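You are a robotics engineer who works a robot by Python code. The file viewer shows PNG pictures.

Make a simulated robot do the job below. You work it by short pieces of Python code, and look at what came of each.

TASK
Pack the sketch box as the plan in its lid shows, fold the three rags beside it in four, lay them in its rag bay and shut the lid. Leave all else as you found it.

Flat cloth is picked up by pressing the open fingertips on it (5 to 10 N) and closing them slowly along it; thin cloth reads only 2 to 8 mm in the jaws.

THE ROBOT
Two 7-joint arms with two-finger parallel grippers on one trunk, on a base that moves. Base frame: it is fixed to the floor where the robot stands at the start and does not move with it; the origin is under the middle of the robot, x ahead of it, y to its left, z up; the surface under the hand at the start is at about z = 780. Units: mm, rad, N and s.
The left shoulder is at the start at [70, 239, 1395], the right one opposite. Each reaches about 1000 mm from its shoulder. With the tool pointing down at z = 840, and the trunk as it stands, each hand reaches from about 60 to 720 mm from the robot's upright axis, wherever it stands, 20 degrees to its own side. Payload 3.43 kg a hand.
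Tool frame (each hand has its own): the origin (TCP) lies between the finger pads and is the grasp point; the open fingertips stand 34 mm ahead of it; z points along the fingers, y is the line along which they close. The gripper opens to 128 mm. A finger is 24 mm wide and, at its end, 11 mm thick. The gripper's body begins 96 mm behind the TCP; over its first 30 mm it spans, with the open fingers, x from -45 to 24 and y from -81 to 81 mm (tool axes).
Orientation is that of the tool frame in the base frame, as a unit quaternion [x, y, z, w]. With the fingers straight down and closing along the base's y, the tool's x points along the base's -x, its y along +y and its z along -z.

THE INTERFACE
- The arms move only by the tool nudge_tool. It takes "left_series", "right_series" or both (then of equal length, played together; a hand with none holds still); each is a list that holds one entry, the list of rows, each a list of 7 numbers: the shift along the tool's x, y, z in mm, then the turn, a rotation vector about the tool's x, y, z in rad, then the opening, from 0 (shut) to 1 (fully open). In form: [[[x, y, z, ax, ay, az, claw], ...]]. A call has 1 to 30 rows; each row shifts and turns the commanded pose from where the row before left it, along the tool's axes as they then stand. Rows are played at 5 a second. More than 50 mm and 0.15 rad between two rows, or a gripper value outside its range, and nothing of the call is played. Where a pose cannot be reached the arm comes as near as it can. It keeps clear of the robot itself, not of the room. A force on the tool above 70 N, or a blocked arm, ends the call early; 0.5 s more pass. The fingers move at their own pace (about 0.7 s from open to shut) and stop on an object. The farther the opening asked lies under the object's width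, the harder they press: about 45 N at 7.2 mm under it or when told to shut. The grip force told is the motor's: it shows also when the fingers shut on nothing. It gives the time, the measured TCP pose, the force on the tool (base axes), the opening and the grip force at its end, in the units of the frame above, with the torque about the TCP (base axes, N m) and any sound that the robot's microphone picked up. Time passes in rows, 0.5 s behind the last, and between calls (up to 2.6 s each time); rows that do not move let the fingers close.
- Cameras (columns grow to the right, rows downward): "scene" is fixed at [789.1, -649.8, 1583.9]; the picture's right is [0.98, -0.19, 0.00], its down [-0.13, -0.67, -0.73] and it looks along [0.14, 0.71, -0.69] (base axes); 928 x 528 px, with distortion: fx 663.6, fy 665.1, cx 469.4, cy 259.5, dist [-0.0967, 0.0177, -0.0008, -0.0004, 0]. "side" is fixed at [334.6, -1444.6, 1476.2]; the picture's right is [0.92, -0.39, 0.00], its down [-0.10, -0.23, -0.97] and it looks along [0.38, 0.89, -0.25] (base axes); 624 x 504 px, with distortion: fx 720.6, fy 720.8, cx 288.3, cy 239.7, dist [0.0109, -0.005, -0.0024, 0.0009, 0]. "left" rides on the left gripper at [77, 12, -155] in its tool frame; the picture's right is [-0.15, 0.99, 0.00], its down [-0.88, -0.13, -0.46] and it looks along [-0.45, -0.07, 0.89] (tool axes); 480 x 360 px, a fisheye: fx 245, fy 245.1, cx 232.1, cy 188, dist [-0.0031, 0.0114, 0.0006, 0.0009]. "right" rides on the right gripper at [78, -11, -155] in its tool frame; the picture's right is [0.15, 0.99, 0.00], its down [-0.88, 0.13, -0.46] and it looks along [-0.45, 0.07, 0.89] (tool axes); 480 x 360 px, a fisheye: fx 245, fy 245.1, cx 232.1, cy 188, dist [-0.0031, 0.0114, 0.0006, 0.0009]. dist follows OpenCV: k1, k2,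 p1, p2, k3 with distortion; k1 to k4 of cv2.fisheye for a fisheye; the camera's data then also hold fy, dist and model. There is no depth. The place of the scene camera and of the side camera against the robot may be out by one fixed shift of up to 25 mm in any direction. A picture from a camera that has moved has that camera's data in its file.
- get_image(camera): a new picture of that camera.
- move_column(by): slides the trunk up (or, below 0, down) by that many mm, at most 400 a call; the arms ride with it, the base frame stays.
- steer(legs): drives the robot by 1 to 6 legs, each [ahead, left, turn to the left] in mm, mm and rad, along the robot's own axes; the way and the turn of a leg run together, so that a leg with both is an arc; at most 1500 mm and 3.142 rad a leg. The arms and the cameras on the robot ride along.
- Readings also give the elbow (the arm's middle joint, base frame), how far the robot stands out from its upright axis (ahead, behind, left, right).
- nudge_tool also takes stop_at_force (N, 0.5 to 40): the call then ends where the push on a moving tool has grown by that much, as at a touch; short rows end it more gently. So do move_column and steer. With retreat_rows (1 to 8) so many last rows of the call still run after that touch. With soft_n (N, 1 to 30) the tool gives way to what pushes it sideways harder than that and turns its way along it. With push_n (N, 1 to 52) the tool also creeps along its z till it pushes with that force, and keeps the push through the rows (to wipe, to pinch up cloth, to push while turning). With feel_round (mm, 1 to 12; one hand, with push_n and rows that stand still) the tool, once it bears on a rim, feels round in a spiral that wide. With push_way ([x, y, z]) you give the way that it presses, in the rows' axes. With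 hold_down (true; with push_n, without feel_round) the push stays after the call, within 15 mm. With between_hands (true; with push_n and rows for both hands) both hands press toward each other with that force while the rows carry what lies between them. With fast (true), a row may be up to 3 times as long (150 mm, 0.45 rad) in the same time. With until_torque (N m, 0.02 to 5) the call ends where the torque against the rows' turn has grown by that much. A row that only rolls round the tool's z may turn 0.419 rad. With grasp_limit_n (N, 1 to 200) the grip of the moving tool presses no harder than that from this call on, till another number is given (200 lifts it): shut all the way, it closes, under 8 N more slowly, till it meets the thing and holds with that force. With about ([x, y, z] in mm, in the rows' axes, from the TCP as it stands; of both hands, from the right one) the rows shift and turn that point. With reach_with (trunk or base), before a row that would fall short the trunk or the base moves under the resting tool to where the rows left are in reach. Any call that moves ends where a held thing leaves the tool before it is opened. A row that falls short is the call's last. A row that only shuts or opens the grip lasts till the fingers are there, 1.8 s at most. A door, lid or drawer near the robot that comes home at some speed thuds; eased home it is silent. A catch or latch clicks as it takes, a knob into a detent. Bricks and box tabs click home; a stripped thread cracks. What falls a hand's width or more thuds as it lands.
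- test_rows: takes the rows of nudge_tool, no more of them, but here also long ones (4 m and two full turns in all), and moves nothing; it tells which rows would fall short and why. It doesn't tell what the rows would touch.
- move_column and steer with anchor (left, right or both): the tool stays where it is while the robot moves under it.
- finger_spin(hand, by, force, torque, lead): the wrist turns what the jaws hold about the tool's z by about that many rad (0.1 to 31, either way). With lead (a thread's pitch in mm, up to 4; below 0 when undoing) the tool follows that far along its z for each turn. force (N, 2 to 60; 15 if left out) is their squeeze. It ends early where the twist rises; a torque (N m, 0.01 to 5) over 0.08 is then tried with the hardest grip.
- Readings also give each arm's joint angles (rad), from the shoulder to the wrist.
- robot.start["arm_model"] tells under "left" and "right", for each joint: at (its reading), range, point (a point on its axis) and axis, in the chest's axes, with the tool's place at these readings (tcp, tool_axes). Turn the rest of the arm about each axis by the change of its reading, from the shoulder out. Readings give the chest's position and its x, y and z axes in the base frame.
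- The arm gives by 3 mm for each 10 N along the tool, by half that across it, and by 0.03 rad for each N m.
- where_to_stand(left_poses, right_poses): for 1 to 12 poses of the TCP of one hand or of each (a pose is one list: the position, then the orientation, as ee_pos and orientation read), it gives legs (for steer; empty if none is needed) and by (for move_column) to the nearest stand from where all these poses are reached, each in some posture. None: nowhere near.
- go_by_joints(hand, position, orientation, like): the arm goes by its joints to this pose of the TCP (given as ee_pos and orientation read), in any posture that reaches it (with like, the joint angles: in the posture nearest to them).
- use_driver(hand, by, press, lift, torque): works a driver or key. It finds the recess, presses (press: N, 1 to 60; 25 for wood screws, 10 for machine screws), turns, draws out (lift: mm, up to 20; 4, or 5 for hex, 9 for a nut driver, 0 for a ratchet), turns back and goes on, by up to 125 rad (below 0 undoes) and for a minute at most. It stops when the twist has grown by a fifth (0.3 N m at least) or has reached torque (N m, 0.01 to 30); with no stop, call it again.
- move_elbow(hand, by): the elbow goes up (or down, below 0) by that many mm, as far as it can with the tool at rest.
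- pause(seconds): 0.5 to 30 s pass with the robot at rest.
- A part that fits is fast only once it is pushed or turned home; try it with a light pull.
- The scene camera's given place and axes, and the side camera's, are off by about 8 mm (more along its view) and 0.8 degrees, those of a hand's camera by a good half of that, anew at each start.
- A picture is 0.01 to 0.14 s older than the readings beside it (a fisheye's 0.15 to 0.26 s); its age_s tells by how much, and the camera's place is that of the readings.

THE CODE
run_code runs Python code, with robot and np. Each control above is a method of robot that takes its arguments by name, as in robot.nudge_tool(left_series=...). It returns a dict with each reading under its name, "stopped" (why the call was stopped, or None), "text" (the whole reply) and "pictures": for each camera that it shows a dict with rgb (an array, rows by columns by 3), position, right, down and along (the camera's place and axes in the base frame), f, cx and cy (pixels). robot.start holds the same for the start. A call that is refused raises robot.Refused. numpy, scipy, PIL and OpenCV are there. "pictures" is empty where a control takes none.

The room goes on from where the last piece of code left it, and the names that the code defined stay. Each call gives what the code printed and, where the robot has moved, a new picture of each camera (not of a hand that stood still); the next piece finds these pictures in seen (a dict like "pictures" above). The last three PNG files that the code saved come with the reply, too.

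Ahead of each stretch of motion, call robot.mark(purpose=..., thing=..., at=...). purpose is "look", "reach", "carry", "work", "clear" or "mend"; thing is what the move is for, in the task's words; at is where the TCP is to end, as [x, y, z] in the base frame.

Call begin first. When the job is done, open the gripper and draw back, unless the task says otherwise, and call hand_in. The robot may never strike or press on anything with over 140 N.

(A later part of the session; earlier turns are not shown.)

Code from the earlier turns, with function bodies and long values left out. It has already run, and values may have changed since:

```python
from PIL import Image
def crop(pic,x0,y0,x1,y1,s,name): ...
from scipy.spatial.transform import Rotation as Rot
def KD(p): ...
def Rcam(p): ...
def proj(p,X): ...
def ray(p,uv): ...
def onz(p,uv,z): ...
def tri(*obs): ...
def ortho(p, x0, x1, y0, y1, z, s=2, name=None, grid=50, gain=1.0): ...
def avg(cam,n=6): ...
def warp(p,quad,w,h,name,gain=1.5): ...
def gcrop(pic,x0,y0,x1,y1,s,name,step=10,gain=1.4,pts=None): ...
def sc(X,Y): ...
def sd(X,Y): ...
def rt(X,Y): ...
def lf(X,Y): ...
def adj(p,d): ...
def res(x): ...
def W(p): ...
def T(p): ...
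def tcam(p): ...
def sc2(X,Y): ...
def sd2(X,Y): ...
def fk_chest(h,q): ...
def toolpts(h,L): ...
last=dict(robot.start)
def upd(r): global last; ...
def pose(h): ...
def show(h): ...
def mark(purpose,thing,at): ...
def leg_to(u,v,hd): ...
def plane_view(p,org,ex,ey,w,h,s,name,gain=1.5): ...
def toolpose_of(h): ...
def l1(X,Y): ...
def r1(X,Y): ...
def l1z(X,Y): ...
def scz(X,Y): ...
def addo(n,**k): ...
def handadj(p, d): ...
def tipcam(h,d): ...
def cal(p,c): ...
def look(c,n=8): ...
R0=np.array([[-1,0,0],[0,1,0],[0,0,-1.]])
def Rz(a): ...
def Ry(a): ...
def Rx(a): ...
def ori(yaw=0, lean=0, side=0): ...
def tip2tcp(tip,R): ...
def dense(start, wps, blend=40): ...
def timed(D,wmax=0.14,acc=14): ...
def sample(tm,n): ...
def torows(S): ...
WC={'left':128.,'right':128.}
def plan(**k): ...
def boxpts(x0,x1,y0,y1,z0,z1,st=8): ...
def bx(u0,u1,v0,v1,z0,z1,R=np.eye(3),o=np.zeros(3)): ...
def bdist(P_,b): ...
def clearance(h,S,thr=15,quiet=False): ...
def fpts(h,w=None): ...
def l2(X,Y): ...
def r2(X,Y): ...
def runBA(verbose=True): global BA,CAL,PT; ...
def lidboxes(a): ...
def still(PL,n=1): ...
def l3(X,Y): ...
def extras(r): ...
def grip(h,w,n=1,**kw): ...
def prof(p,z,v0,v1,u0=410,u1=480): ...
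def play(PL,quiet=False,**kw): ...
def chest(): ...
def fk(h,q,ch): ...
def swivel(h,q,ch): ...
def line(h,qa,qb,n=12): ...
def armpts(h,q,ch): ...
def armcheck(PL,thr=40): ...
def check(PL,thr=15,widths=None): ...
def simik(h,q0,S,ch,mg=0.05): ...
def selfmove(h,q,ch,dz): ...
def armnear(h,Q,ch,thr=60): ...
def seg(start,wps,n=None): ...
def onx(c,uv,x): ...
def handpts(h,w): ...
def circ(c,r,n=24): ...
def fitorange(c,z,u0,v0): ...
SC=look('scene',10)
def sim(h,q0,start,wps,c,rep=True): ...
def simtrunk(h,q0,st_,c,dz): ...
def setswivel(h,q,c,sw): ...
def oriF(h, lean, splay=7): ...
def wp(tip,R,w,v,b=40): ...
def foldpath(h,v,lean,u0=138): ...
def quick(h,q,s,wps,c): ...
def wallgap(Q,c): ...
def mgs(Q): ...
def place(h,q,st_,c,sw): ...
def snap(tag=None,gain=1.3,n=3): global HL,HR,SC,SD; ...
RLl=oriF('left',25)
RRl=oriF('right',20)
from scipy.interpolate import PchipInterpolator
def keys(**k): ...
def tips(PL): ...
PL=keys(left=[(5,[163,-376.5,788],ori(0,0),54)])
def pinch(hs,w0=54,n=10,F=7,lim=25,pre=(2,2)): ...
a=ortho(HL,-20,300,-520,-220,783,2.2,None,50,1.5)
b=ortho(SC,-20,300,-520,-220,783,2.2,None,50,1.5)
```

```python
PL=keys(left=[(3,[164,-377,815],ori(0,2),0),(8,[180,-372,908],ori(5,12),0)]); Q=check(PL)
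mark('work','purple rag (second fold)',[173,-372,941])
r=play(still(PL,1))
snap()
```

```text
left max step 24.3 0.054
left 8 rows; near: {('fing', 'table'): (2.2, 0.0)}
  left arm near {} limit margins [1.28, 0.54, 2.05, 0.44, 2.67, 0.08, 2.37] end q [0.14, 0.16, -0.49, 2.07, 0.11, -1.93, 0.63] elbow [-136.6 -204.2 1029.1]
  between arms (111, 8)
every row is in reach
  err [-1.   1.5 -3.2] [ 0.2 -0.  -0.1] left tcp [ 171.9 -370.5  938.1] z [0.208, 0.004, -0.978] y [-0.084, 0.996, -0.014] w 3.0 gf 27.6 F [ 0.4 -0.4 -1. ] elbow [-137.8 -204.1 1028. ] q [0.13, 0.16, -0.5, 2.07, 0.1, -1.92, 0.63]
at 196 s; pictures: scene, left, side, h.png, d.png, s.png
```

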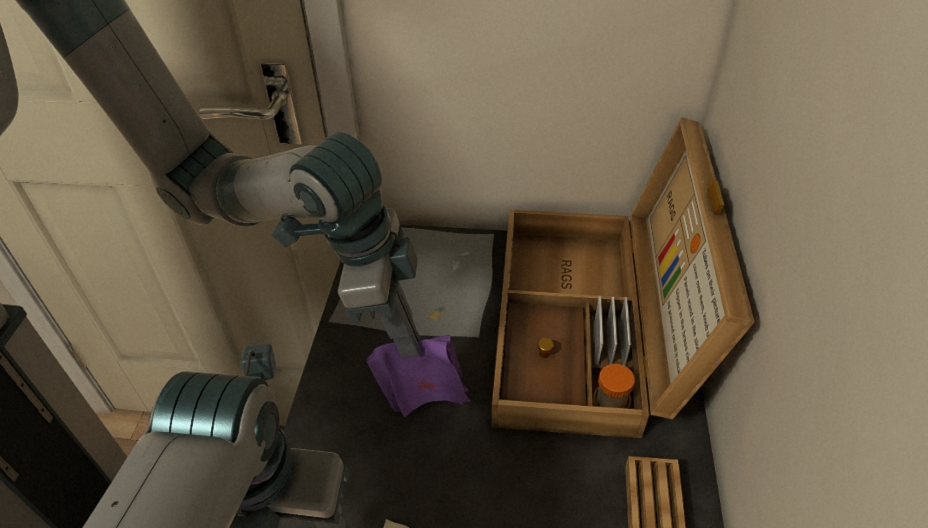

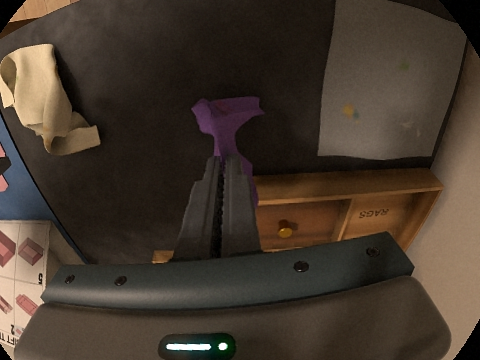

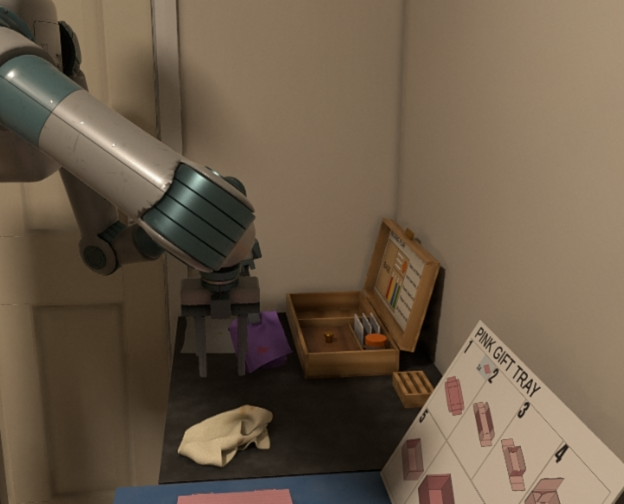

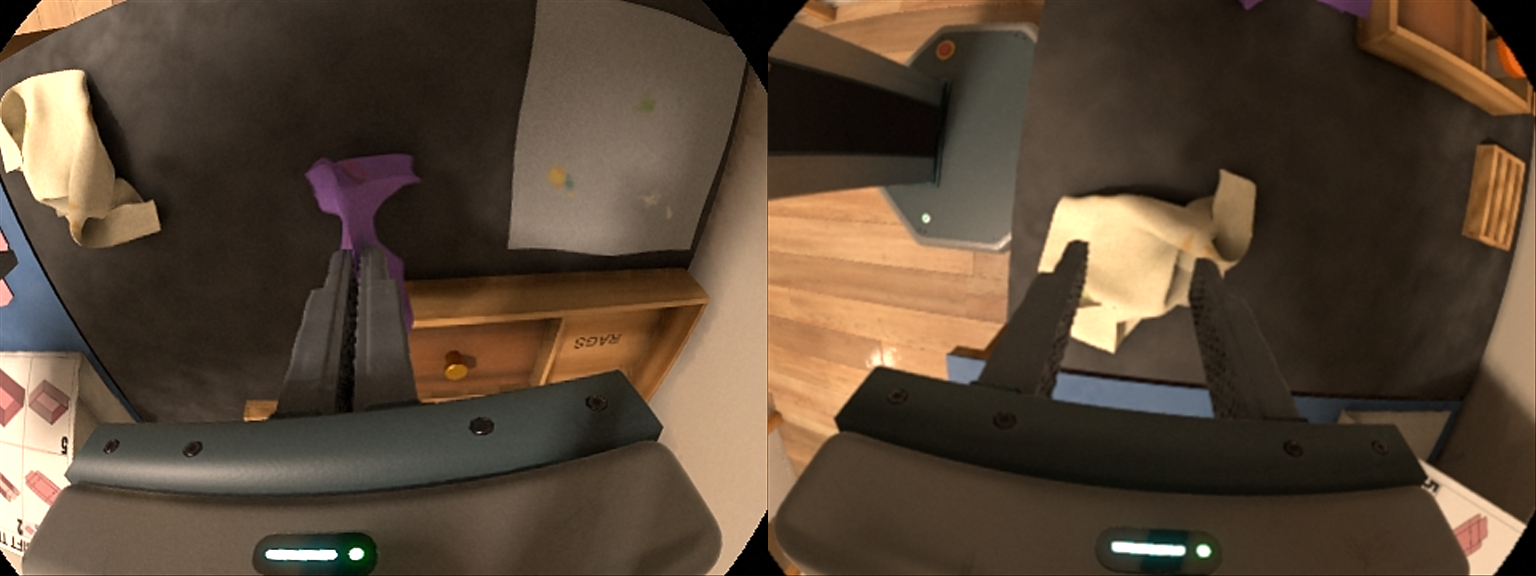

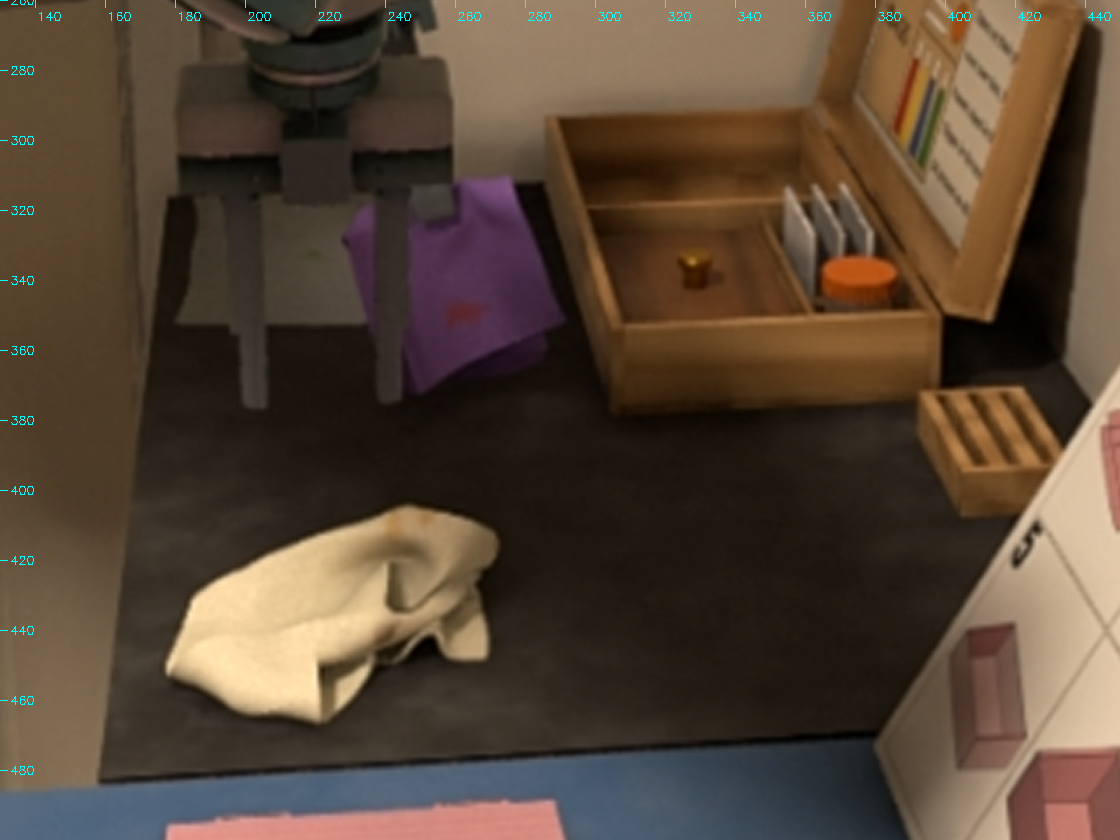

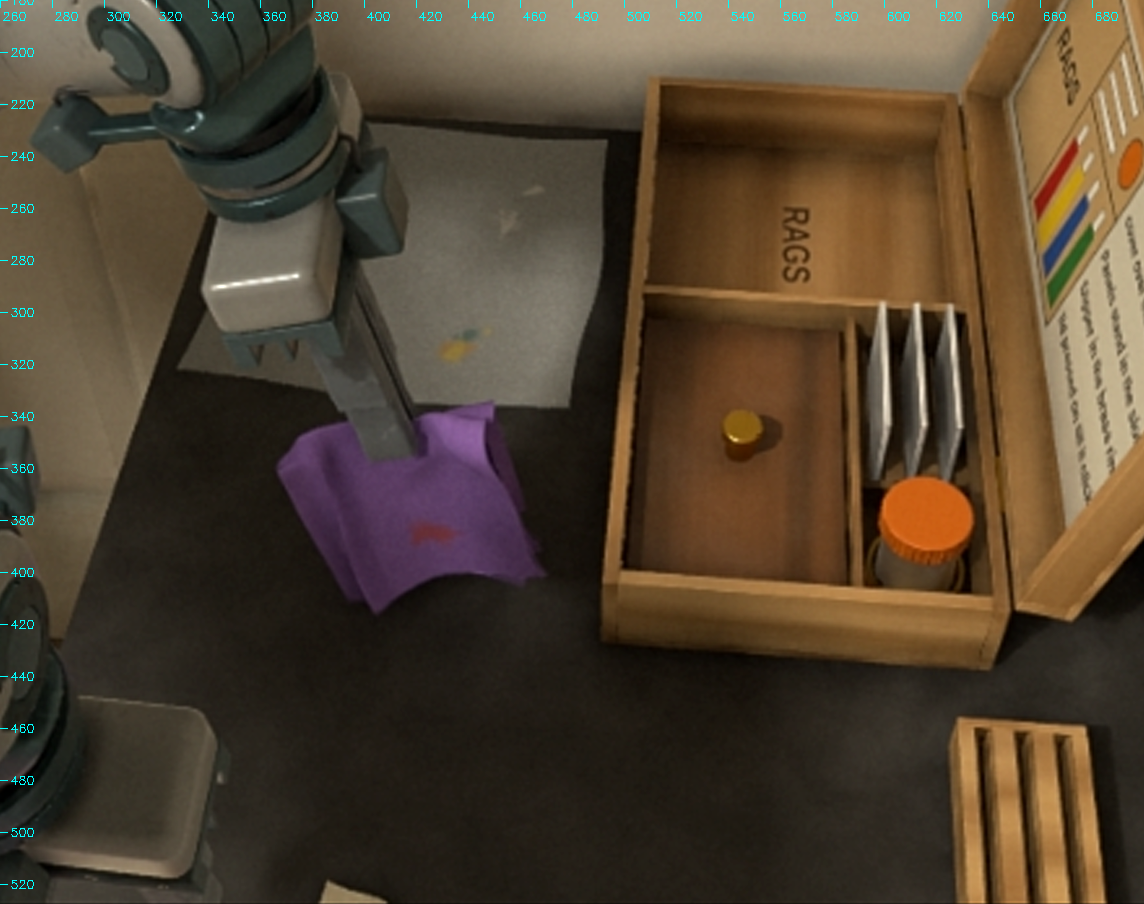

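```python
HLp=look('left',10); SCp=look('scene',10); SDp=look('side',10)
a=gcrop(HLp,170,80,290,220,6,None,step=10,gain=2.2); b=gcrop(SCp,355,320,485,425,8,None,step=10,gain=2.0)
Image.fromarray(np.hstack([a,b])).save('h.png')
gcrop(SDp,215,295,305,385,9,'d.png',step=10,gain=2.2)
```

```text
at 196 s; pictures: h.png, d.png
```

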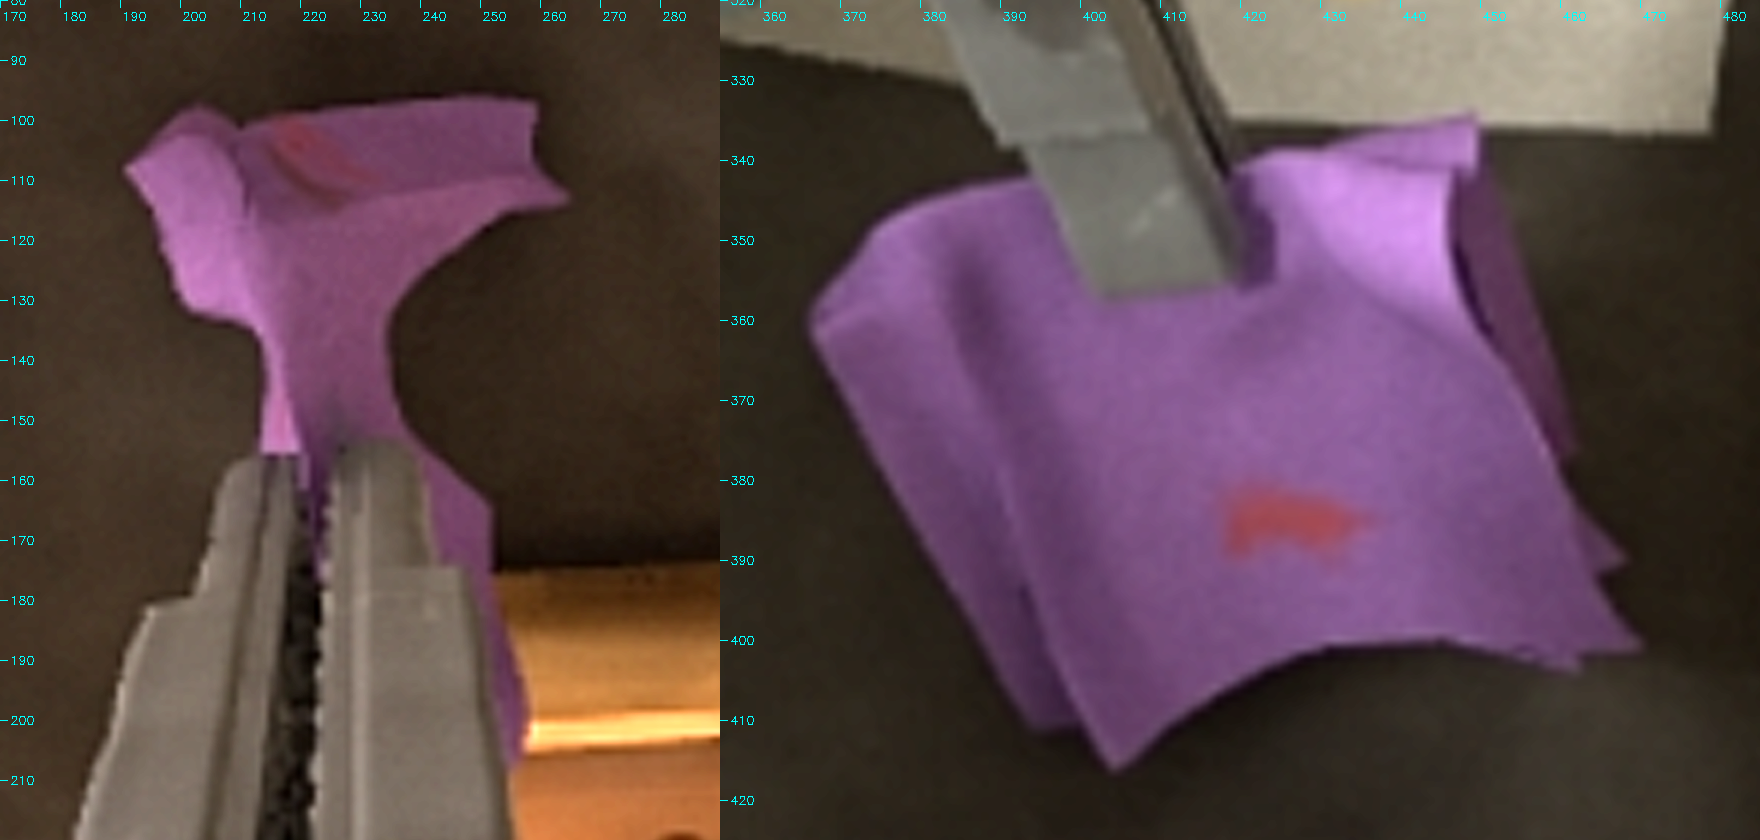

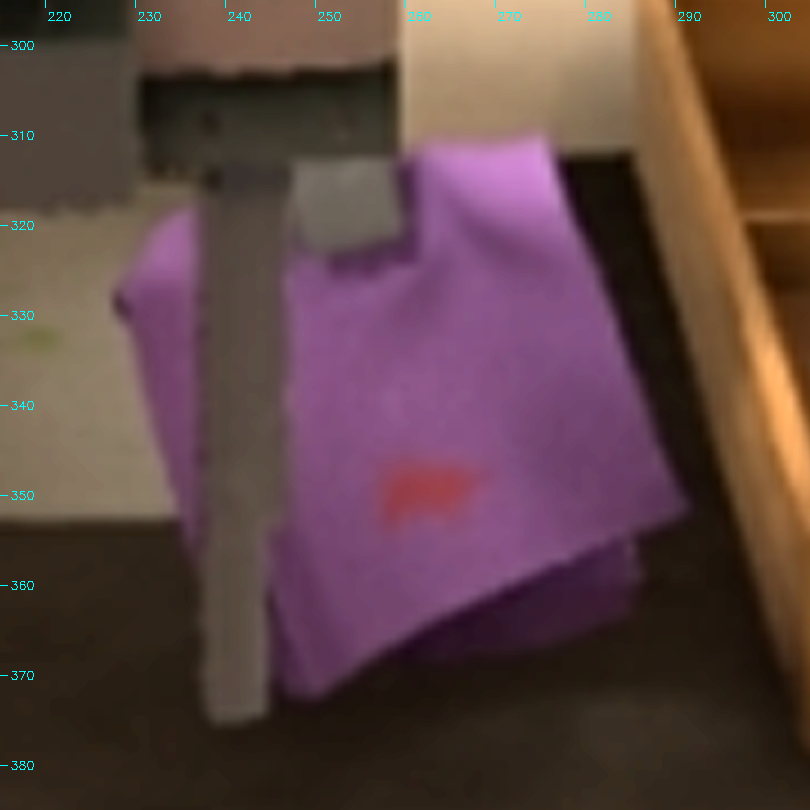

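```python
def bayin(dz=0,v=-103):
    return [(8,[200,-240,930],ori(48,14,-3),0),(16,[250,v-8,915],ori(90,14,-6),0),(20,[320,v,885],ori(90,12,-6),0),(24,[385,v,840+dz*0.5],ori(90,9,-5),0),(28,[410,v,806+dz],ori(90,7,-3),0)]
PL=keys(left=bayin()); Q=check(PL); c=chest(); print(wallgap(Q['left'],c))
for i in range(0,29,2): print(i,np.round(PL['left'][i][0]+34*PL['left'][i][1][:,2]),np.round(Q['left'][i],2),np.round(fk('left',Q['left'][i],c)[2][3]))
```

```text
left max step 22.5 0.127
left 28 rows; near: {}
  left arm near {'wallL': (35, 20)} limit margins [1.21, 0.48, 2.07, 0.37, 2.66, 0.07, 1.73] end q [0.63, 0.15, 0.26, 0.89, 0.05, -1.42, 1.27] elbow [  50.8 -184.7 1122.9]
  between arms (112, 0)
every row is in reach
35
0 [ 179. -370.  905.] [ 0.1  0.2 -0.5  2.1  0.1 -1.9  0.6] [-140. -204. 1028.]
2 [ 181. -356.  909.] [ 0.1  0.2 -0.4  2.1  0.1 -1.9  0.7] [-145. -202. 1027.]
4 [ 186. -321.  917.] [ 0.1  0.1 -0.3  2.1  0.1 -1.9  0.8] [-155. -200. 1026.]
6 [ 193. -279.  926.] [ 0.1  0.1 -0.1  2.1  0.2 -1.9  0.9] [-162. -201. 1025.]
8 [ 200. -240.  930.] [ 0.1  0.1 -0.   2.1  0.2 -1.9  0.9] [-163. -204. 1024.]
10 [ 208. -203.  929.] [ 0.1  0.1  0.1  2.1  0.2 -1.9  1. ] [-157. -209. 1025.]
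12 [ 219. -163.  926.] [ 0.1  0.1  0.3  2.   0.2 -1.9  1.1] [-142. -212. 1027.]
14 [ 233. -129.  921.] [ 0.2  0.1  0.4  1.9  0.2 -1.9  1.2] [-122. -211. 1031.]
16 [ 250. -111.  915.] [ 0.2  0.1  0.4  1.9  0.2 -1.9  1.3] [-103. -206. 1037.]
18 [ 281. -105.  903.] [ 0.3  0.1  0.4  1.7  0.2 -1.9  1.2] [ -77. -200. 1046.]
20 [ 320. -103.  885.] [ 0.4  0.1  0.3  1.6  0.2 -1.8  1.2] [ -45. -195. 1060.]
22 [ 356. -103.  863.] [ 0.4  0.1  0.3  1.4  0.1 -1.7  1.2] [ -12. -191. 1078.]
24 [ 385. -103.  840.] [ 0.5  0.1  0.3  1.2  0.1 -1.6  1.3] [  17. -188. 1097.]
26 [ 402. -103.  818.] [ 0.6  0.1  0.3  1.   0.1 -1.5  1.3] [  38. -186. 1112.]
28 [ 410. -103.  806.] [ 0.6  0.1  0.3  0.9  0.1 -1.4  1.3] [  51. -185. 1123.]
at 196 s; pictures: scene, side
```

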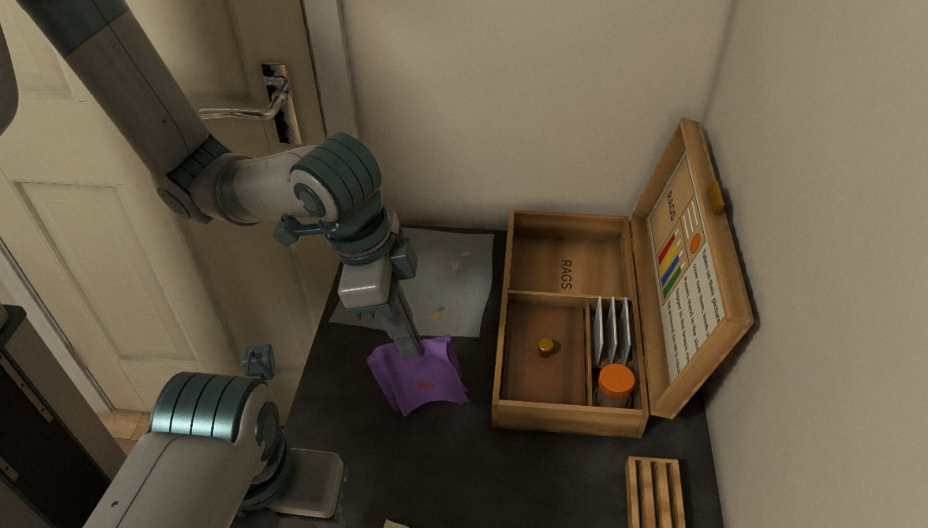

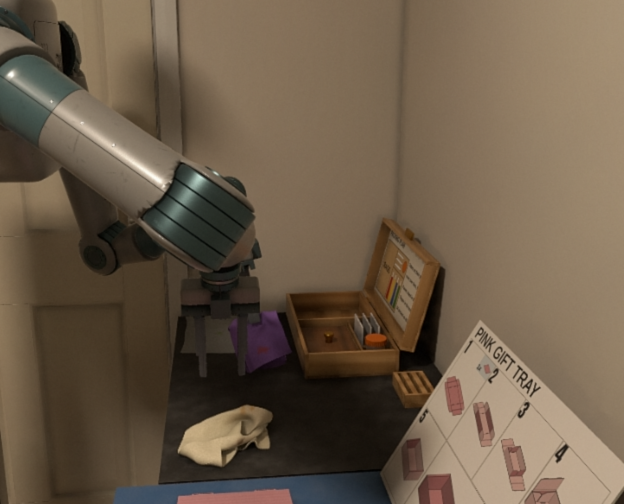

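```python
PL=keys(left=[(8,[200,-240,930],ori(48,14,-3),0),(17,[240,-106,918],ori(90,14,-6),0)]); Q=check(PL)
mark('carry','purple rag',[406,-103,840])
r=play(still(PL,1))
snap()
```

```text
left max step 22.5 0.127
left 17 rows; near: {}
  left arm near {'wallL': (38, 17)} limit margins [1.21, 0.49, 2.07, 0.37, 2.65, 0.07, 1.75] end q [0.2, 0.09, 0.41, 1.89, 0.21, -1.92, 1.25] elbow [-109.5 -203.3 1035.4]
  between arms (112, 0)
every row is in reach
  err [-0.9  0.4 -1.5] [-0.  -0.3  0.1] left tcp [ 230.9 -102.2  949.3] z [0.247, -0.102, -0.964] y [-0.969, -0.027, -0.246] w 3.0 gf 27.0 F [ 0.6 -1.3 -0.2] elbow [-109.4 -204.8 1034. ] q [0.19, 0.09, 0.42, 1.9, 0.21, -1.91, 1.25]
at 200 s; pictures: scene, left, side, h.png, d.png, s.png
```

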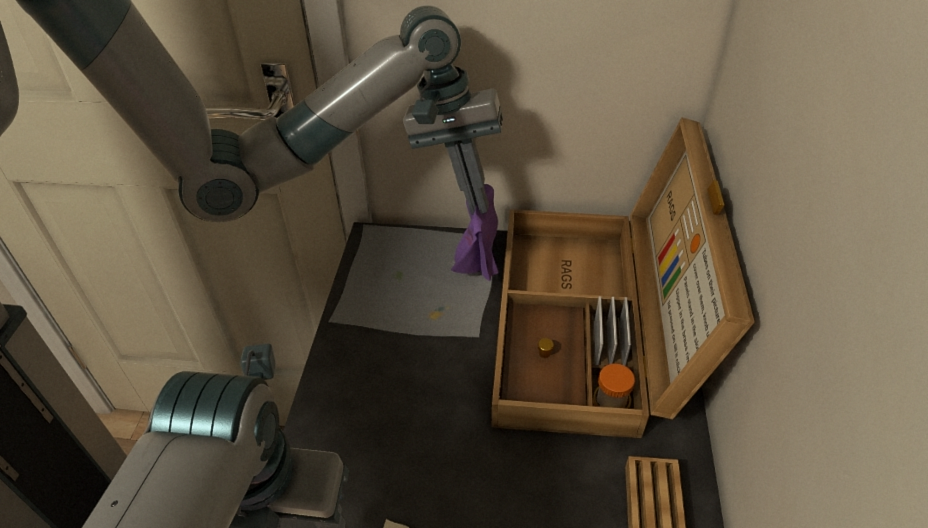

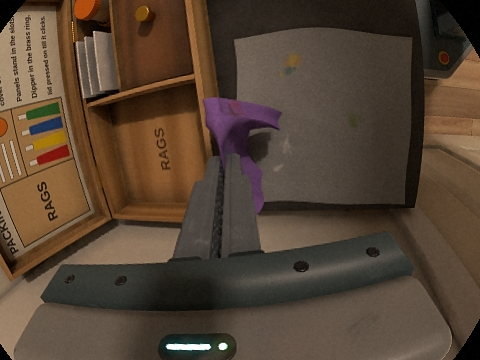

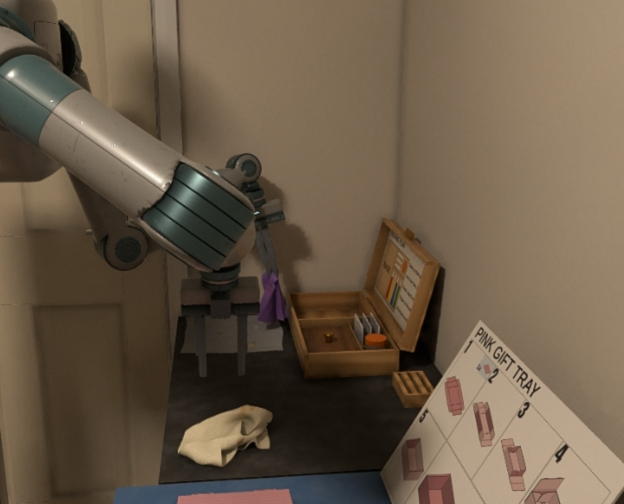

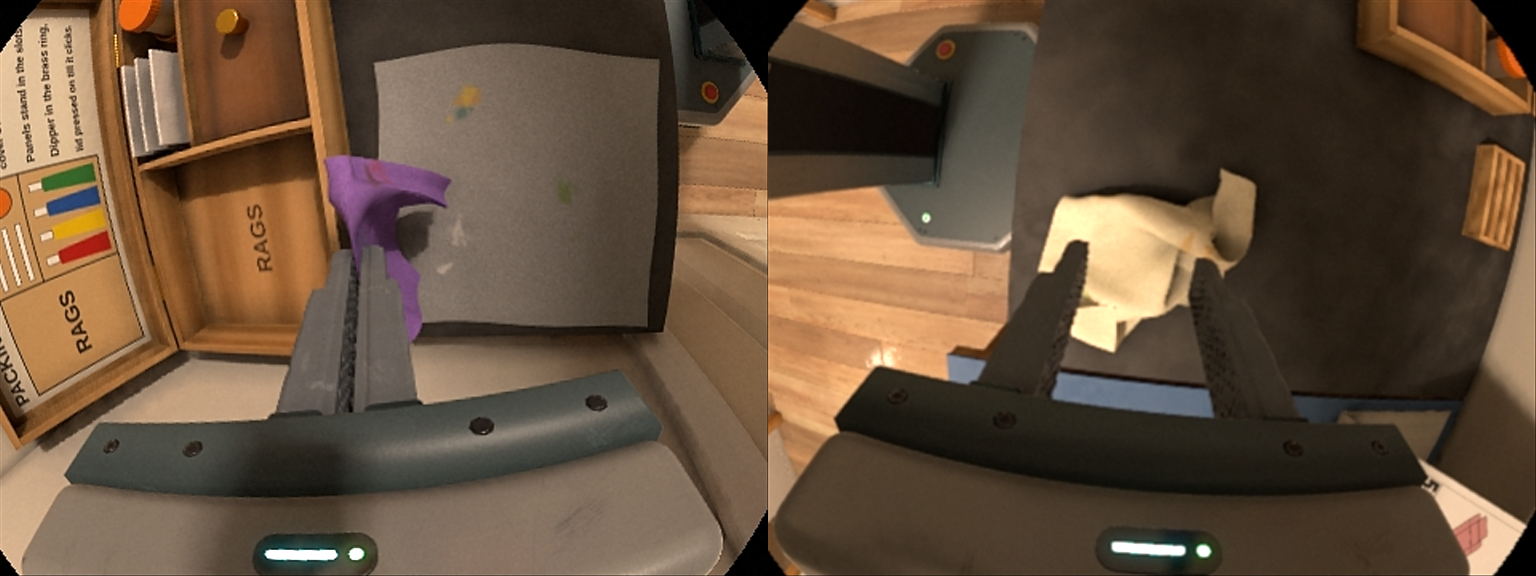

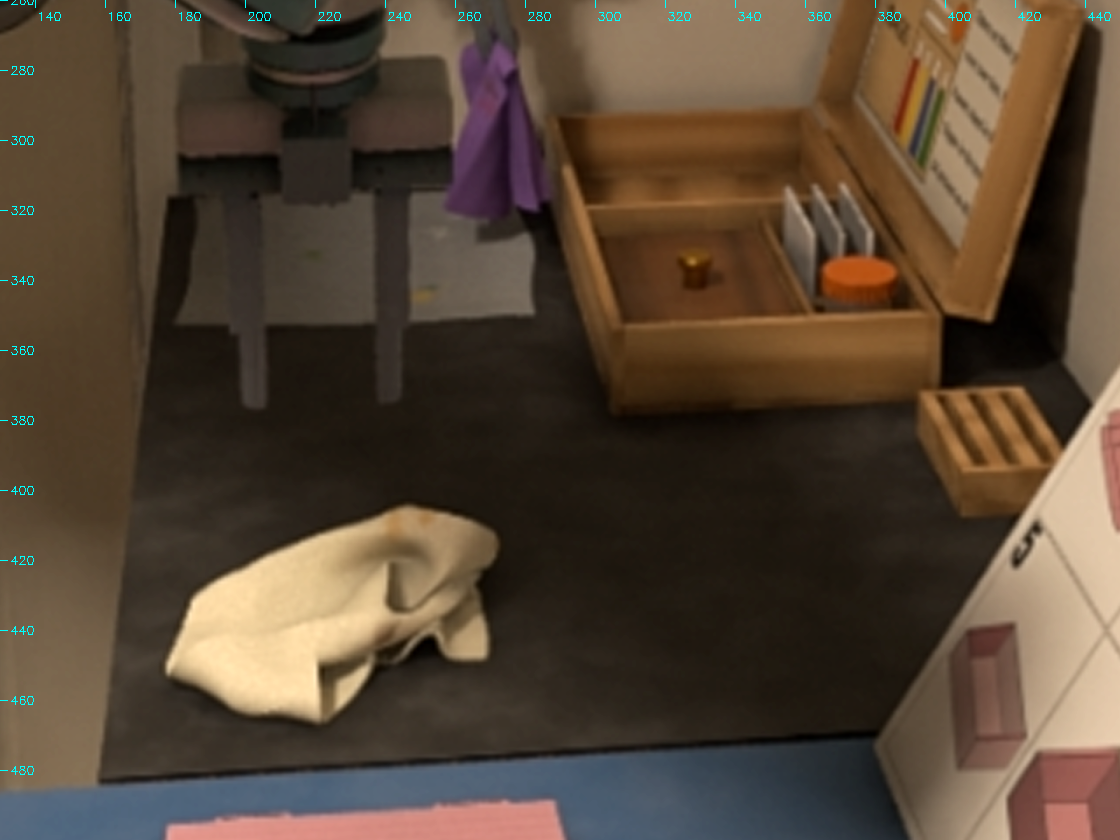

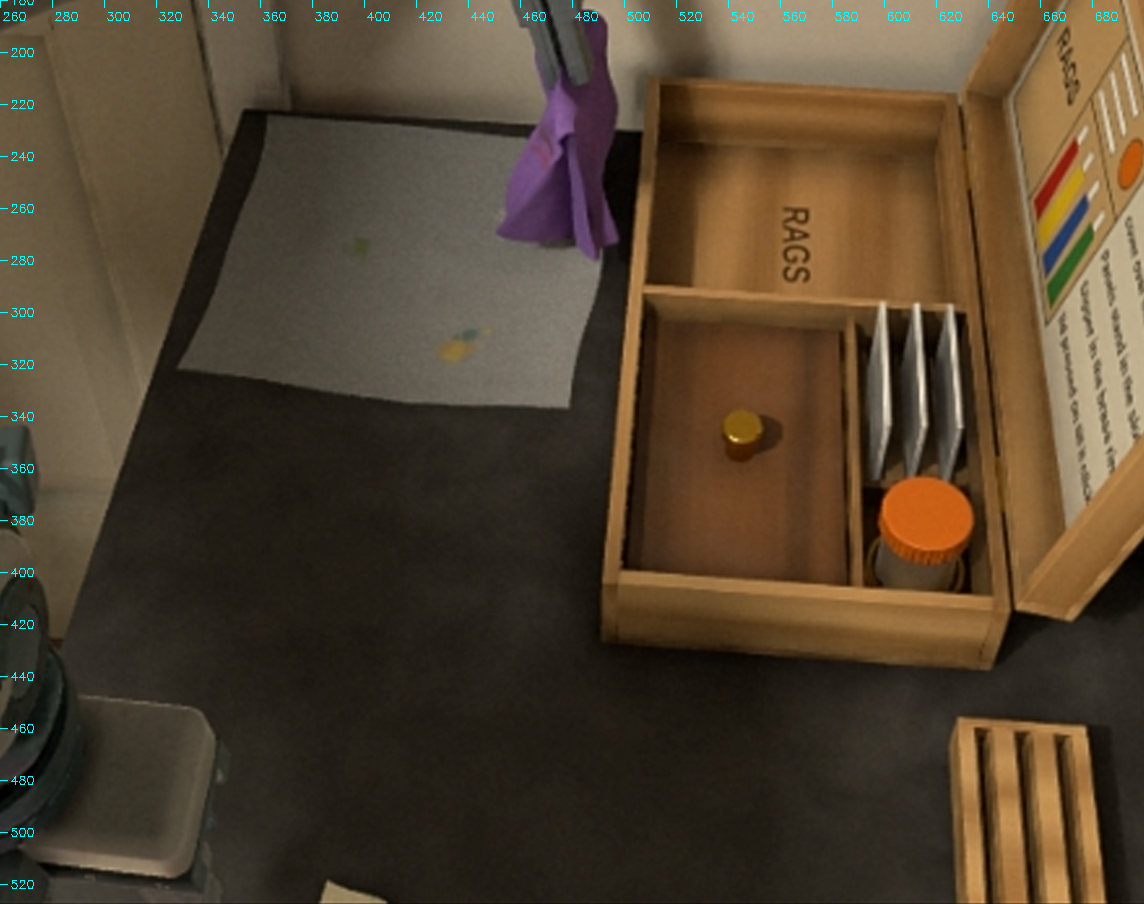

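```python
PL=keys(left=[(4,[305,-103,884],ori(90,12,-6),0),(9,[375,-103,832],ori(90,9,-5),0),(14,[414,-103,803],ori(90,6,-3),0)]); Q=check(PL)
r=play(still(PL,1))
def snapbay(gain=1.5):
    snap(gain=gain)
    a=gcrop(HL,60,0,420,260,2.6,None,step=20,gain=gain+0.3); b=gcrop(SC,490,190,660,320,5.2,None,step=20,gain=gain)
    Image.fromarray(np.hstack([a,b[:a.shape[0]]])).save('h.png')
snapbay()
```

```text
left max step 24.5 0.017
left 14 rows; near: {}
  left arm near {'wallL': (34, 4)} limit margins [1.35, 0.49, 2.15, 0.62, 2.65, 0.1, 1.73] end q [0.66, 0.15, 0.26, 0.82, 0.04, -1.41, 1.27] elbow [  61.3 -182.2 1132. ]
  between arms (291, 11)
every row is in reach
  err [-0.9  0.5 -0.7] [-0.5 -0.   0.2] left tcp [ 409.6 -100.8  836.1] z [0.105, -0.06, -0.993] y [-0.994, -0.01, -0.104] w 3.0 gf 27.4 F [ 0.8 -0.6 -0.1] elbow [  62.  -183.8 1130. ] q [0.65, 0.15, 0.27, 0.83, 0.04, -1.41, 1.27]
at 203 s; pictures: scene, left, side, d.png, s.png, h.png
```

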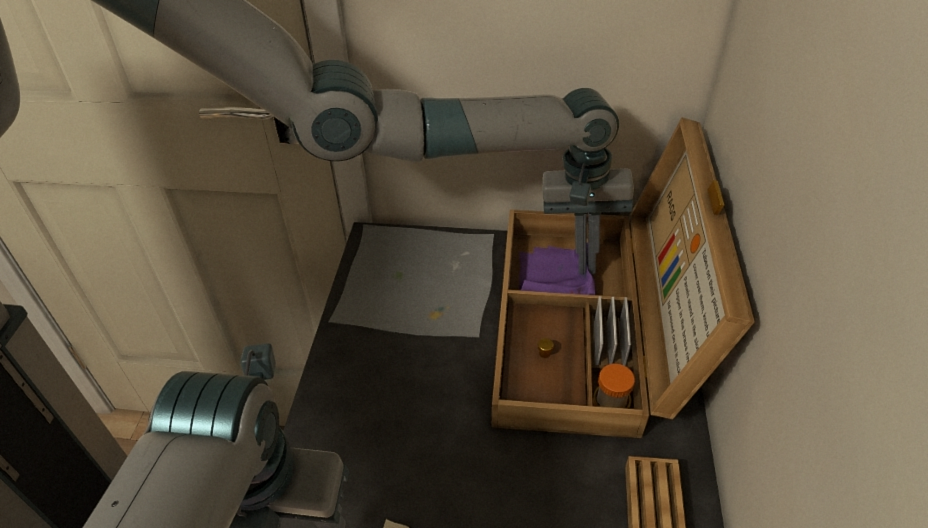

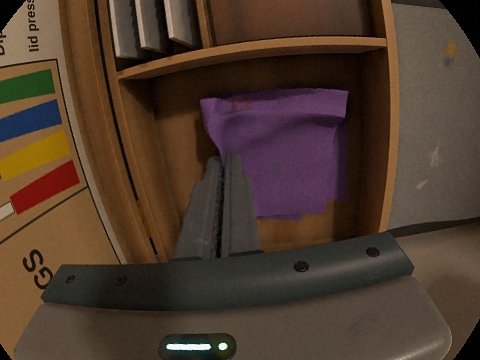

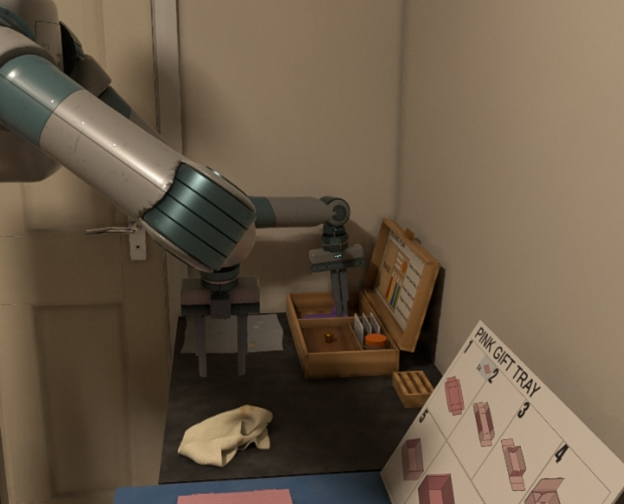

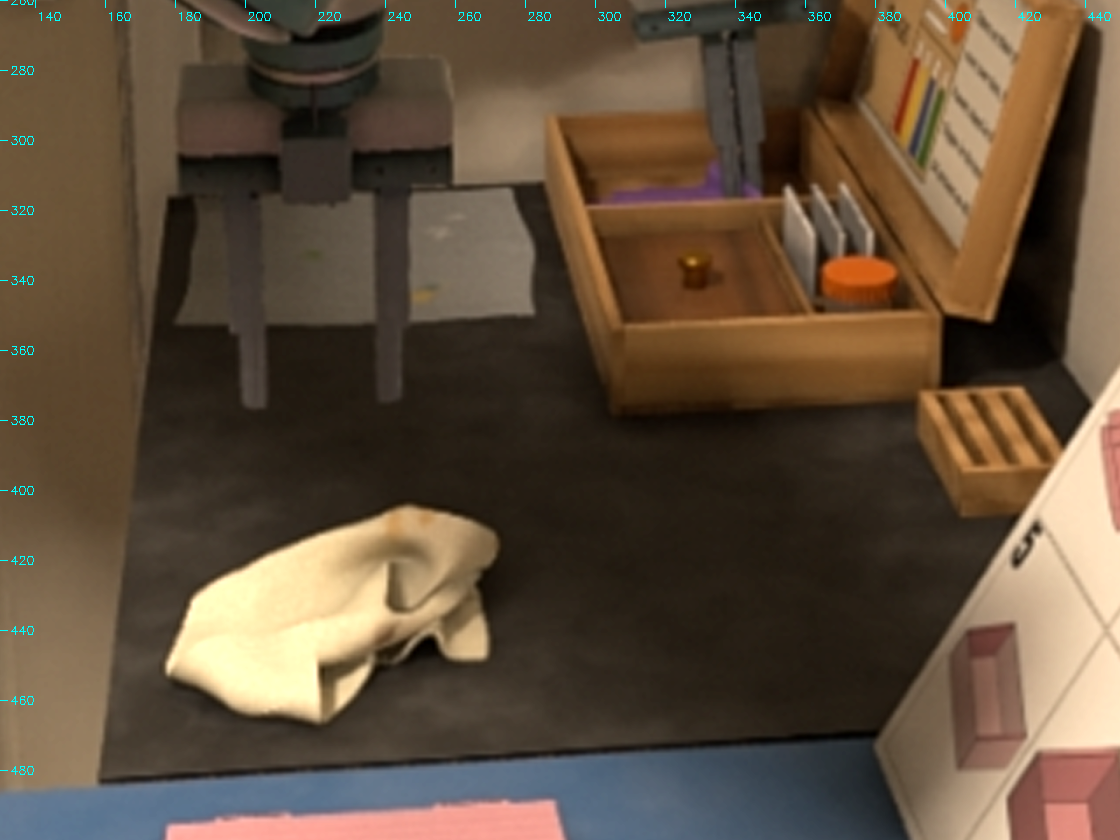

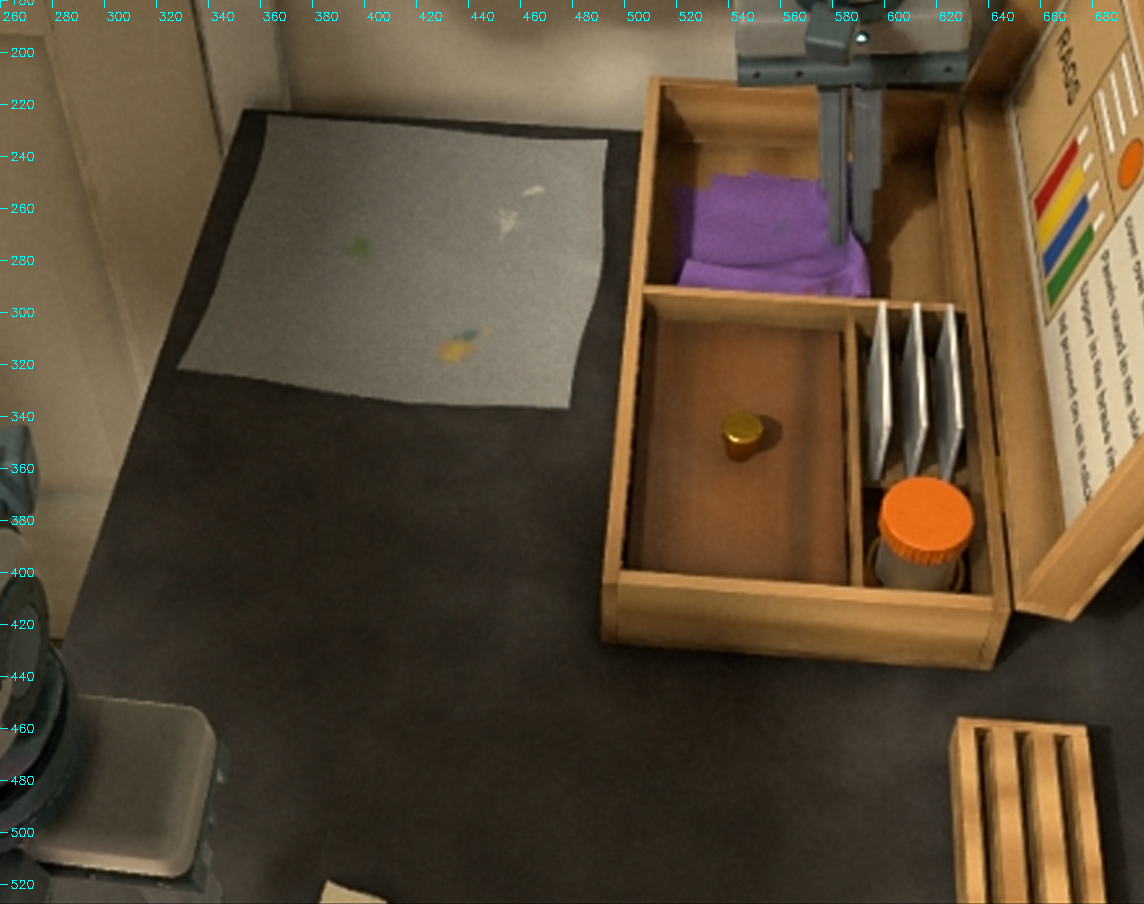

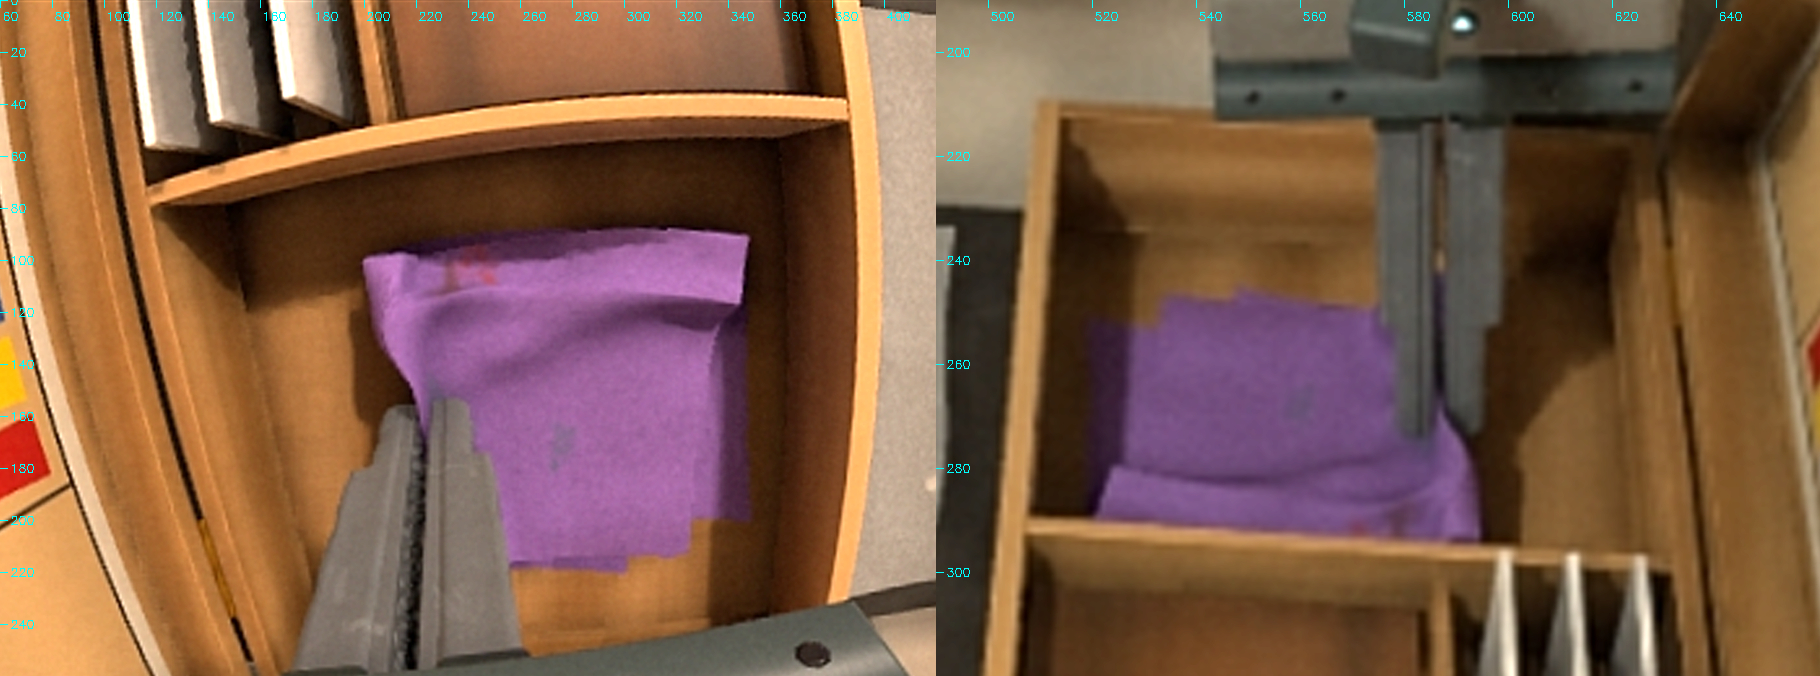

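```python
ortho(SC,-20,300,-280,30,781,3,'o.png',50,1.5)
def oriG(h,side,lean=0): return Ry(-lean)@Rx(side)@Rz(90 if h=='left' else -90)@R0
for sl,sr,vl,vr in [(6,22,-42,-224),(4,20,-45,-224),(8,24,-36,-222)]:
    print('---',sl,sr,vl,vr)
    PL=keys(left=[(3,[420,-103,804],ori(90,6,-3),16),(6,[430,-103,826],ori(90,8,-3),26),(9,[405,-100,875],ori(90,12,-2),40),(17,[220,-65,870],oriG('left',sl,12),54),(24,[137,vl,800],oriG('left',sl,0),54),(28,[137,vl,790],oriG('left',sl,0),54)],
            right=[(4,[110,-600,905],oriG('right',10),54),(18,[130,-330,850],oriG('right',sr),54),(28,[135,vr,792],oriG('right',sr),54)])
    Q=check(PL); print(wallgap(Q['left'],chest()))
```

```text
--- 6 22 -42 -224
left max step 28.3 0.045
right max step 24.8 0.022
left 28 rows; near: {('fing', 'floor'): (14.9, 0.5), ('fing', 'table'): (8.7, 28.0)}
right 28 rows; near: {('fing', 'table'): (7.5, 28.0)}
  left arm near {'wallL': (30, 28)} limit margins [1.17, 0.51, 2.2, 0.64, 2.81, 0.23, 1.73] end q [0.01, 0.14, 0.35, 1.72, 0.03, -1.74, 1.22] elbow [-184.3 -183.2 1024.1]
  right arm near {} limit margins [1.89, 0.25, 0.74, 0.37, 0.59, 0.83, 2.91] end q [0.83, -0.15, -1.76, 1.19, -2.22, 0.9, -0.07] elbow [  85.1 -639.2 1160.5]
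  between arms (32, 28)
every row is in reach
30
--- 4 20 -45 -224
left max step 28.3 0.045
right max step 24.9 0.018
left 28 rows; near: {('fing', 'floor'): (14.9, 0.5), ('fing', 'table'): (9.2, 28.0)}
right 28 rows; near: {('fing', 'table'): (7.9, 28.0)}
  left arm near {'wallL': (23, 24), 'handle': (39, 24)} limit margins [1.17, 0.52, 2.18, 0.65, 2.77, 0.21, 1.73] end q [0.02, 0.14, 0.37, 1.71, 0.06, -1.75, 1.21] elbow [-182.1 -182.7 1024.4]
  right arm near {} limit margins [1.89, 0.23, 0.74, 0.37, 0.6, 0.83, 2.9] end q [0.84, -0.17, -1.76, 1.17, -2.22, 0.93, -0.07] elbow [  85.3 -630.5 1163.7]
  between arms (29, 28)
every row is in reach
23
--- 8 24 -36 -222
left max step 28.2 0.045
right max step 24.7 0.026
left 28 rows; near: {('fing', 'floor'): (14.9, 0.5), ('fing', 'table'): (8.3, 28.0)}
right 28 rows; near: {('fing', 'table'): (7.1, 28.0)}
  left arm near {'wallL': (33, 24)} limit margins [1.16, 0.51, 2.22, 0.63, 2.81, 0.24, 1.72] end q [0.01, 0.15, 0.34, 1.72, 0.0, -1.72, 1.23] elbow [-186.1 -181.8 1024.2]
  right arm near {} limit margins [1.89, 0.27, 0.74, 0.37, 0.58, 0.83, 2.92] end q [0.83, -0.13, -1.76, 1.2, -2.23, 0.86, -0.08] elbow [  84.2 -645.5 1157.5]
  between arms (36, 28)
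every row is in reach
33
at 203 s; pictures: scene, side, o.png
```

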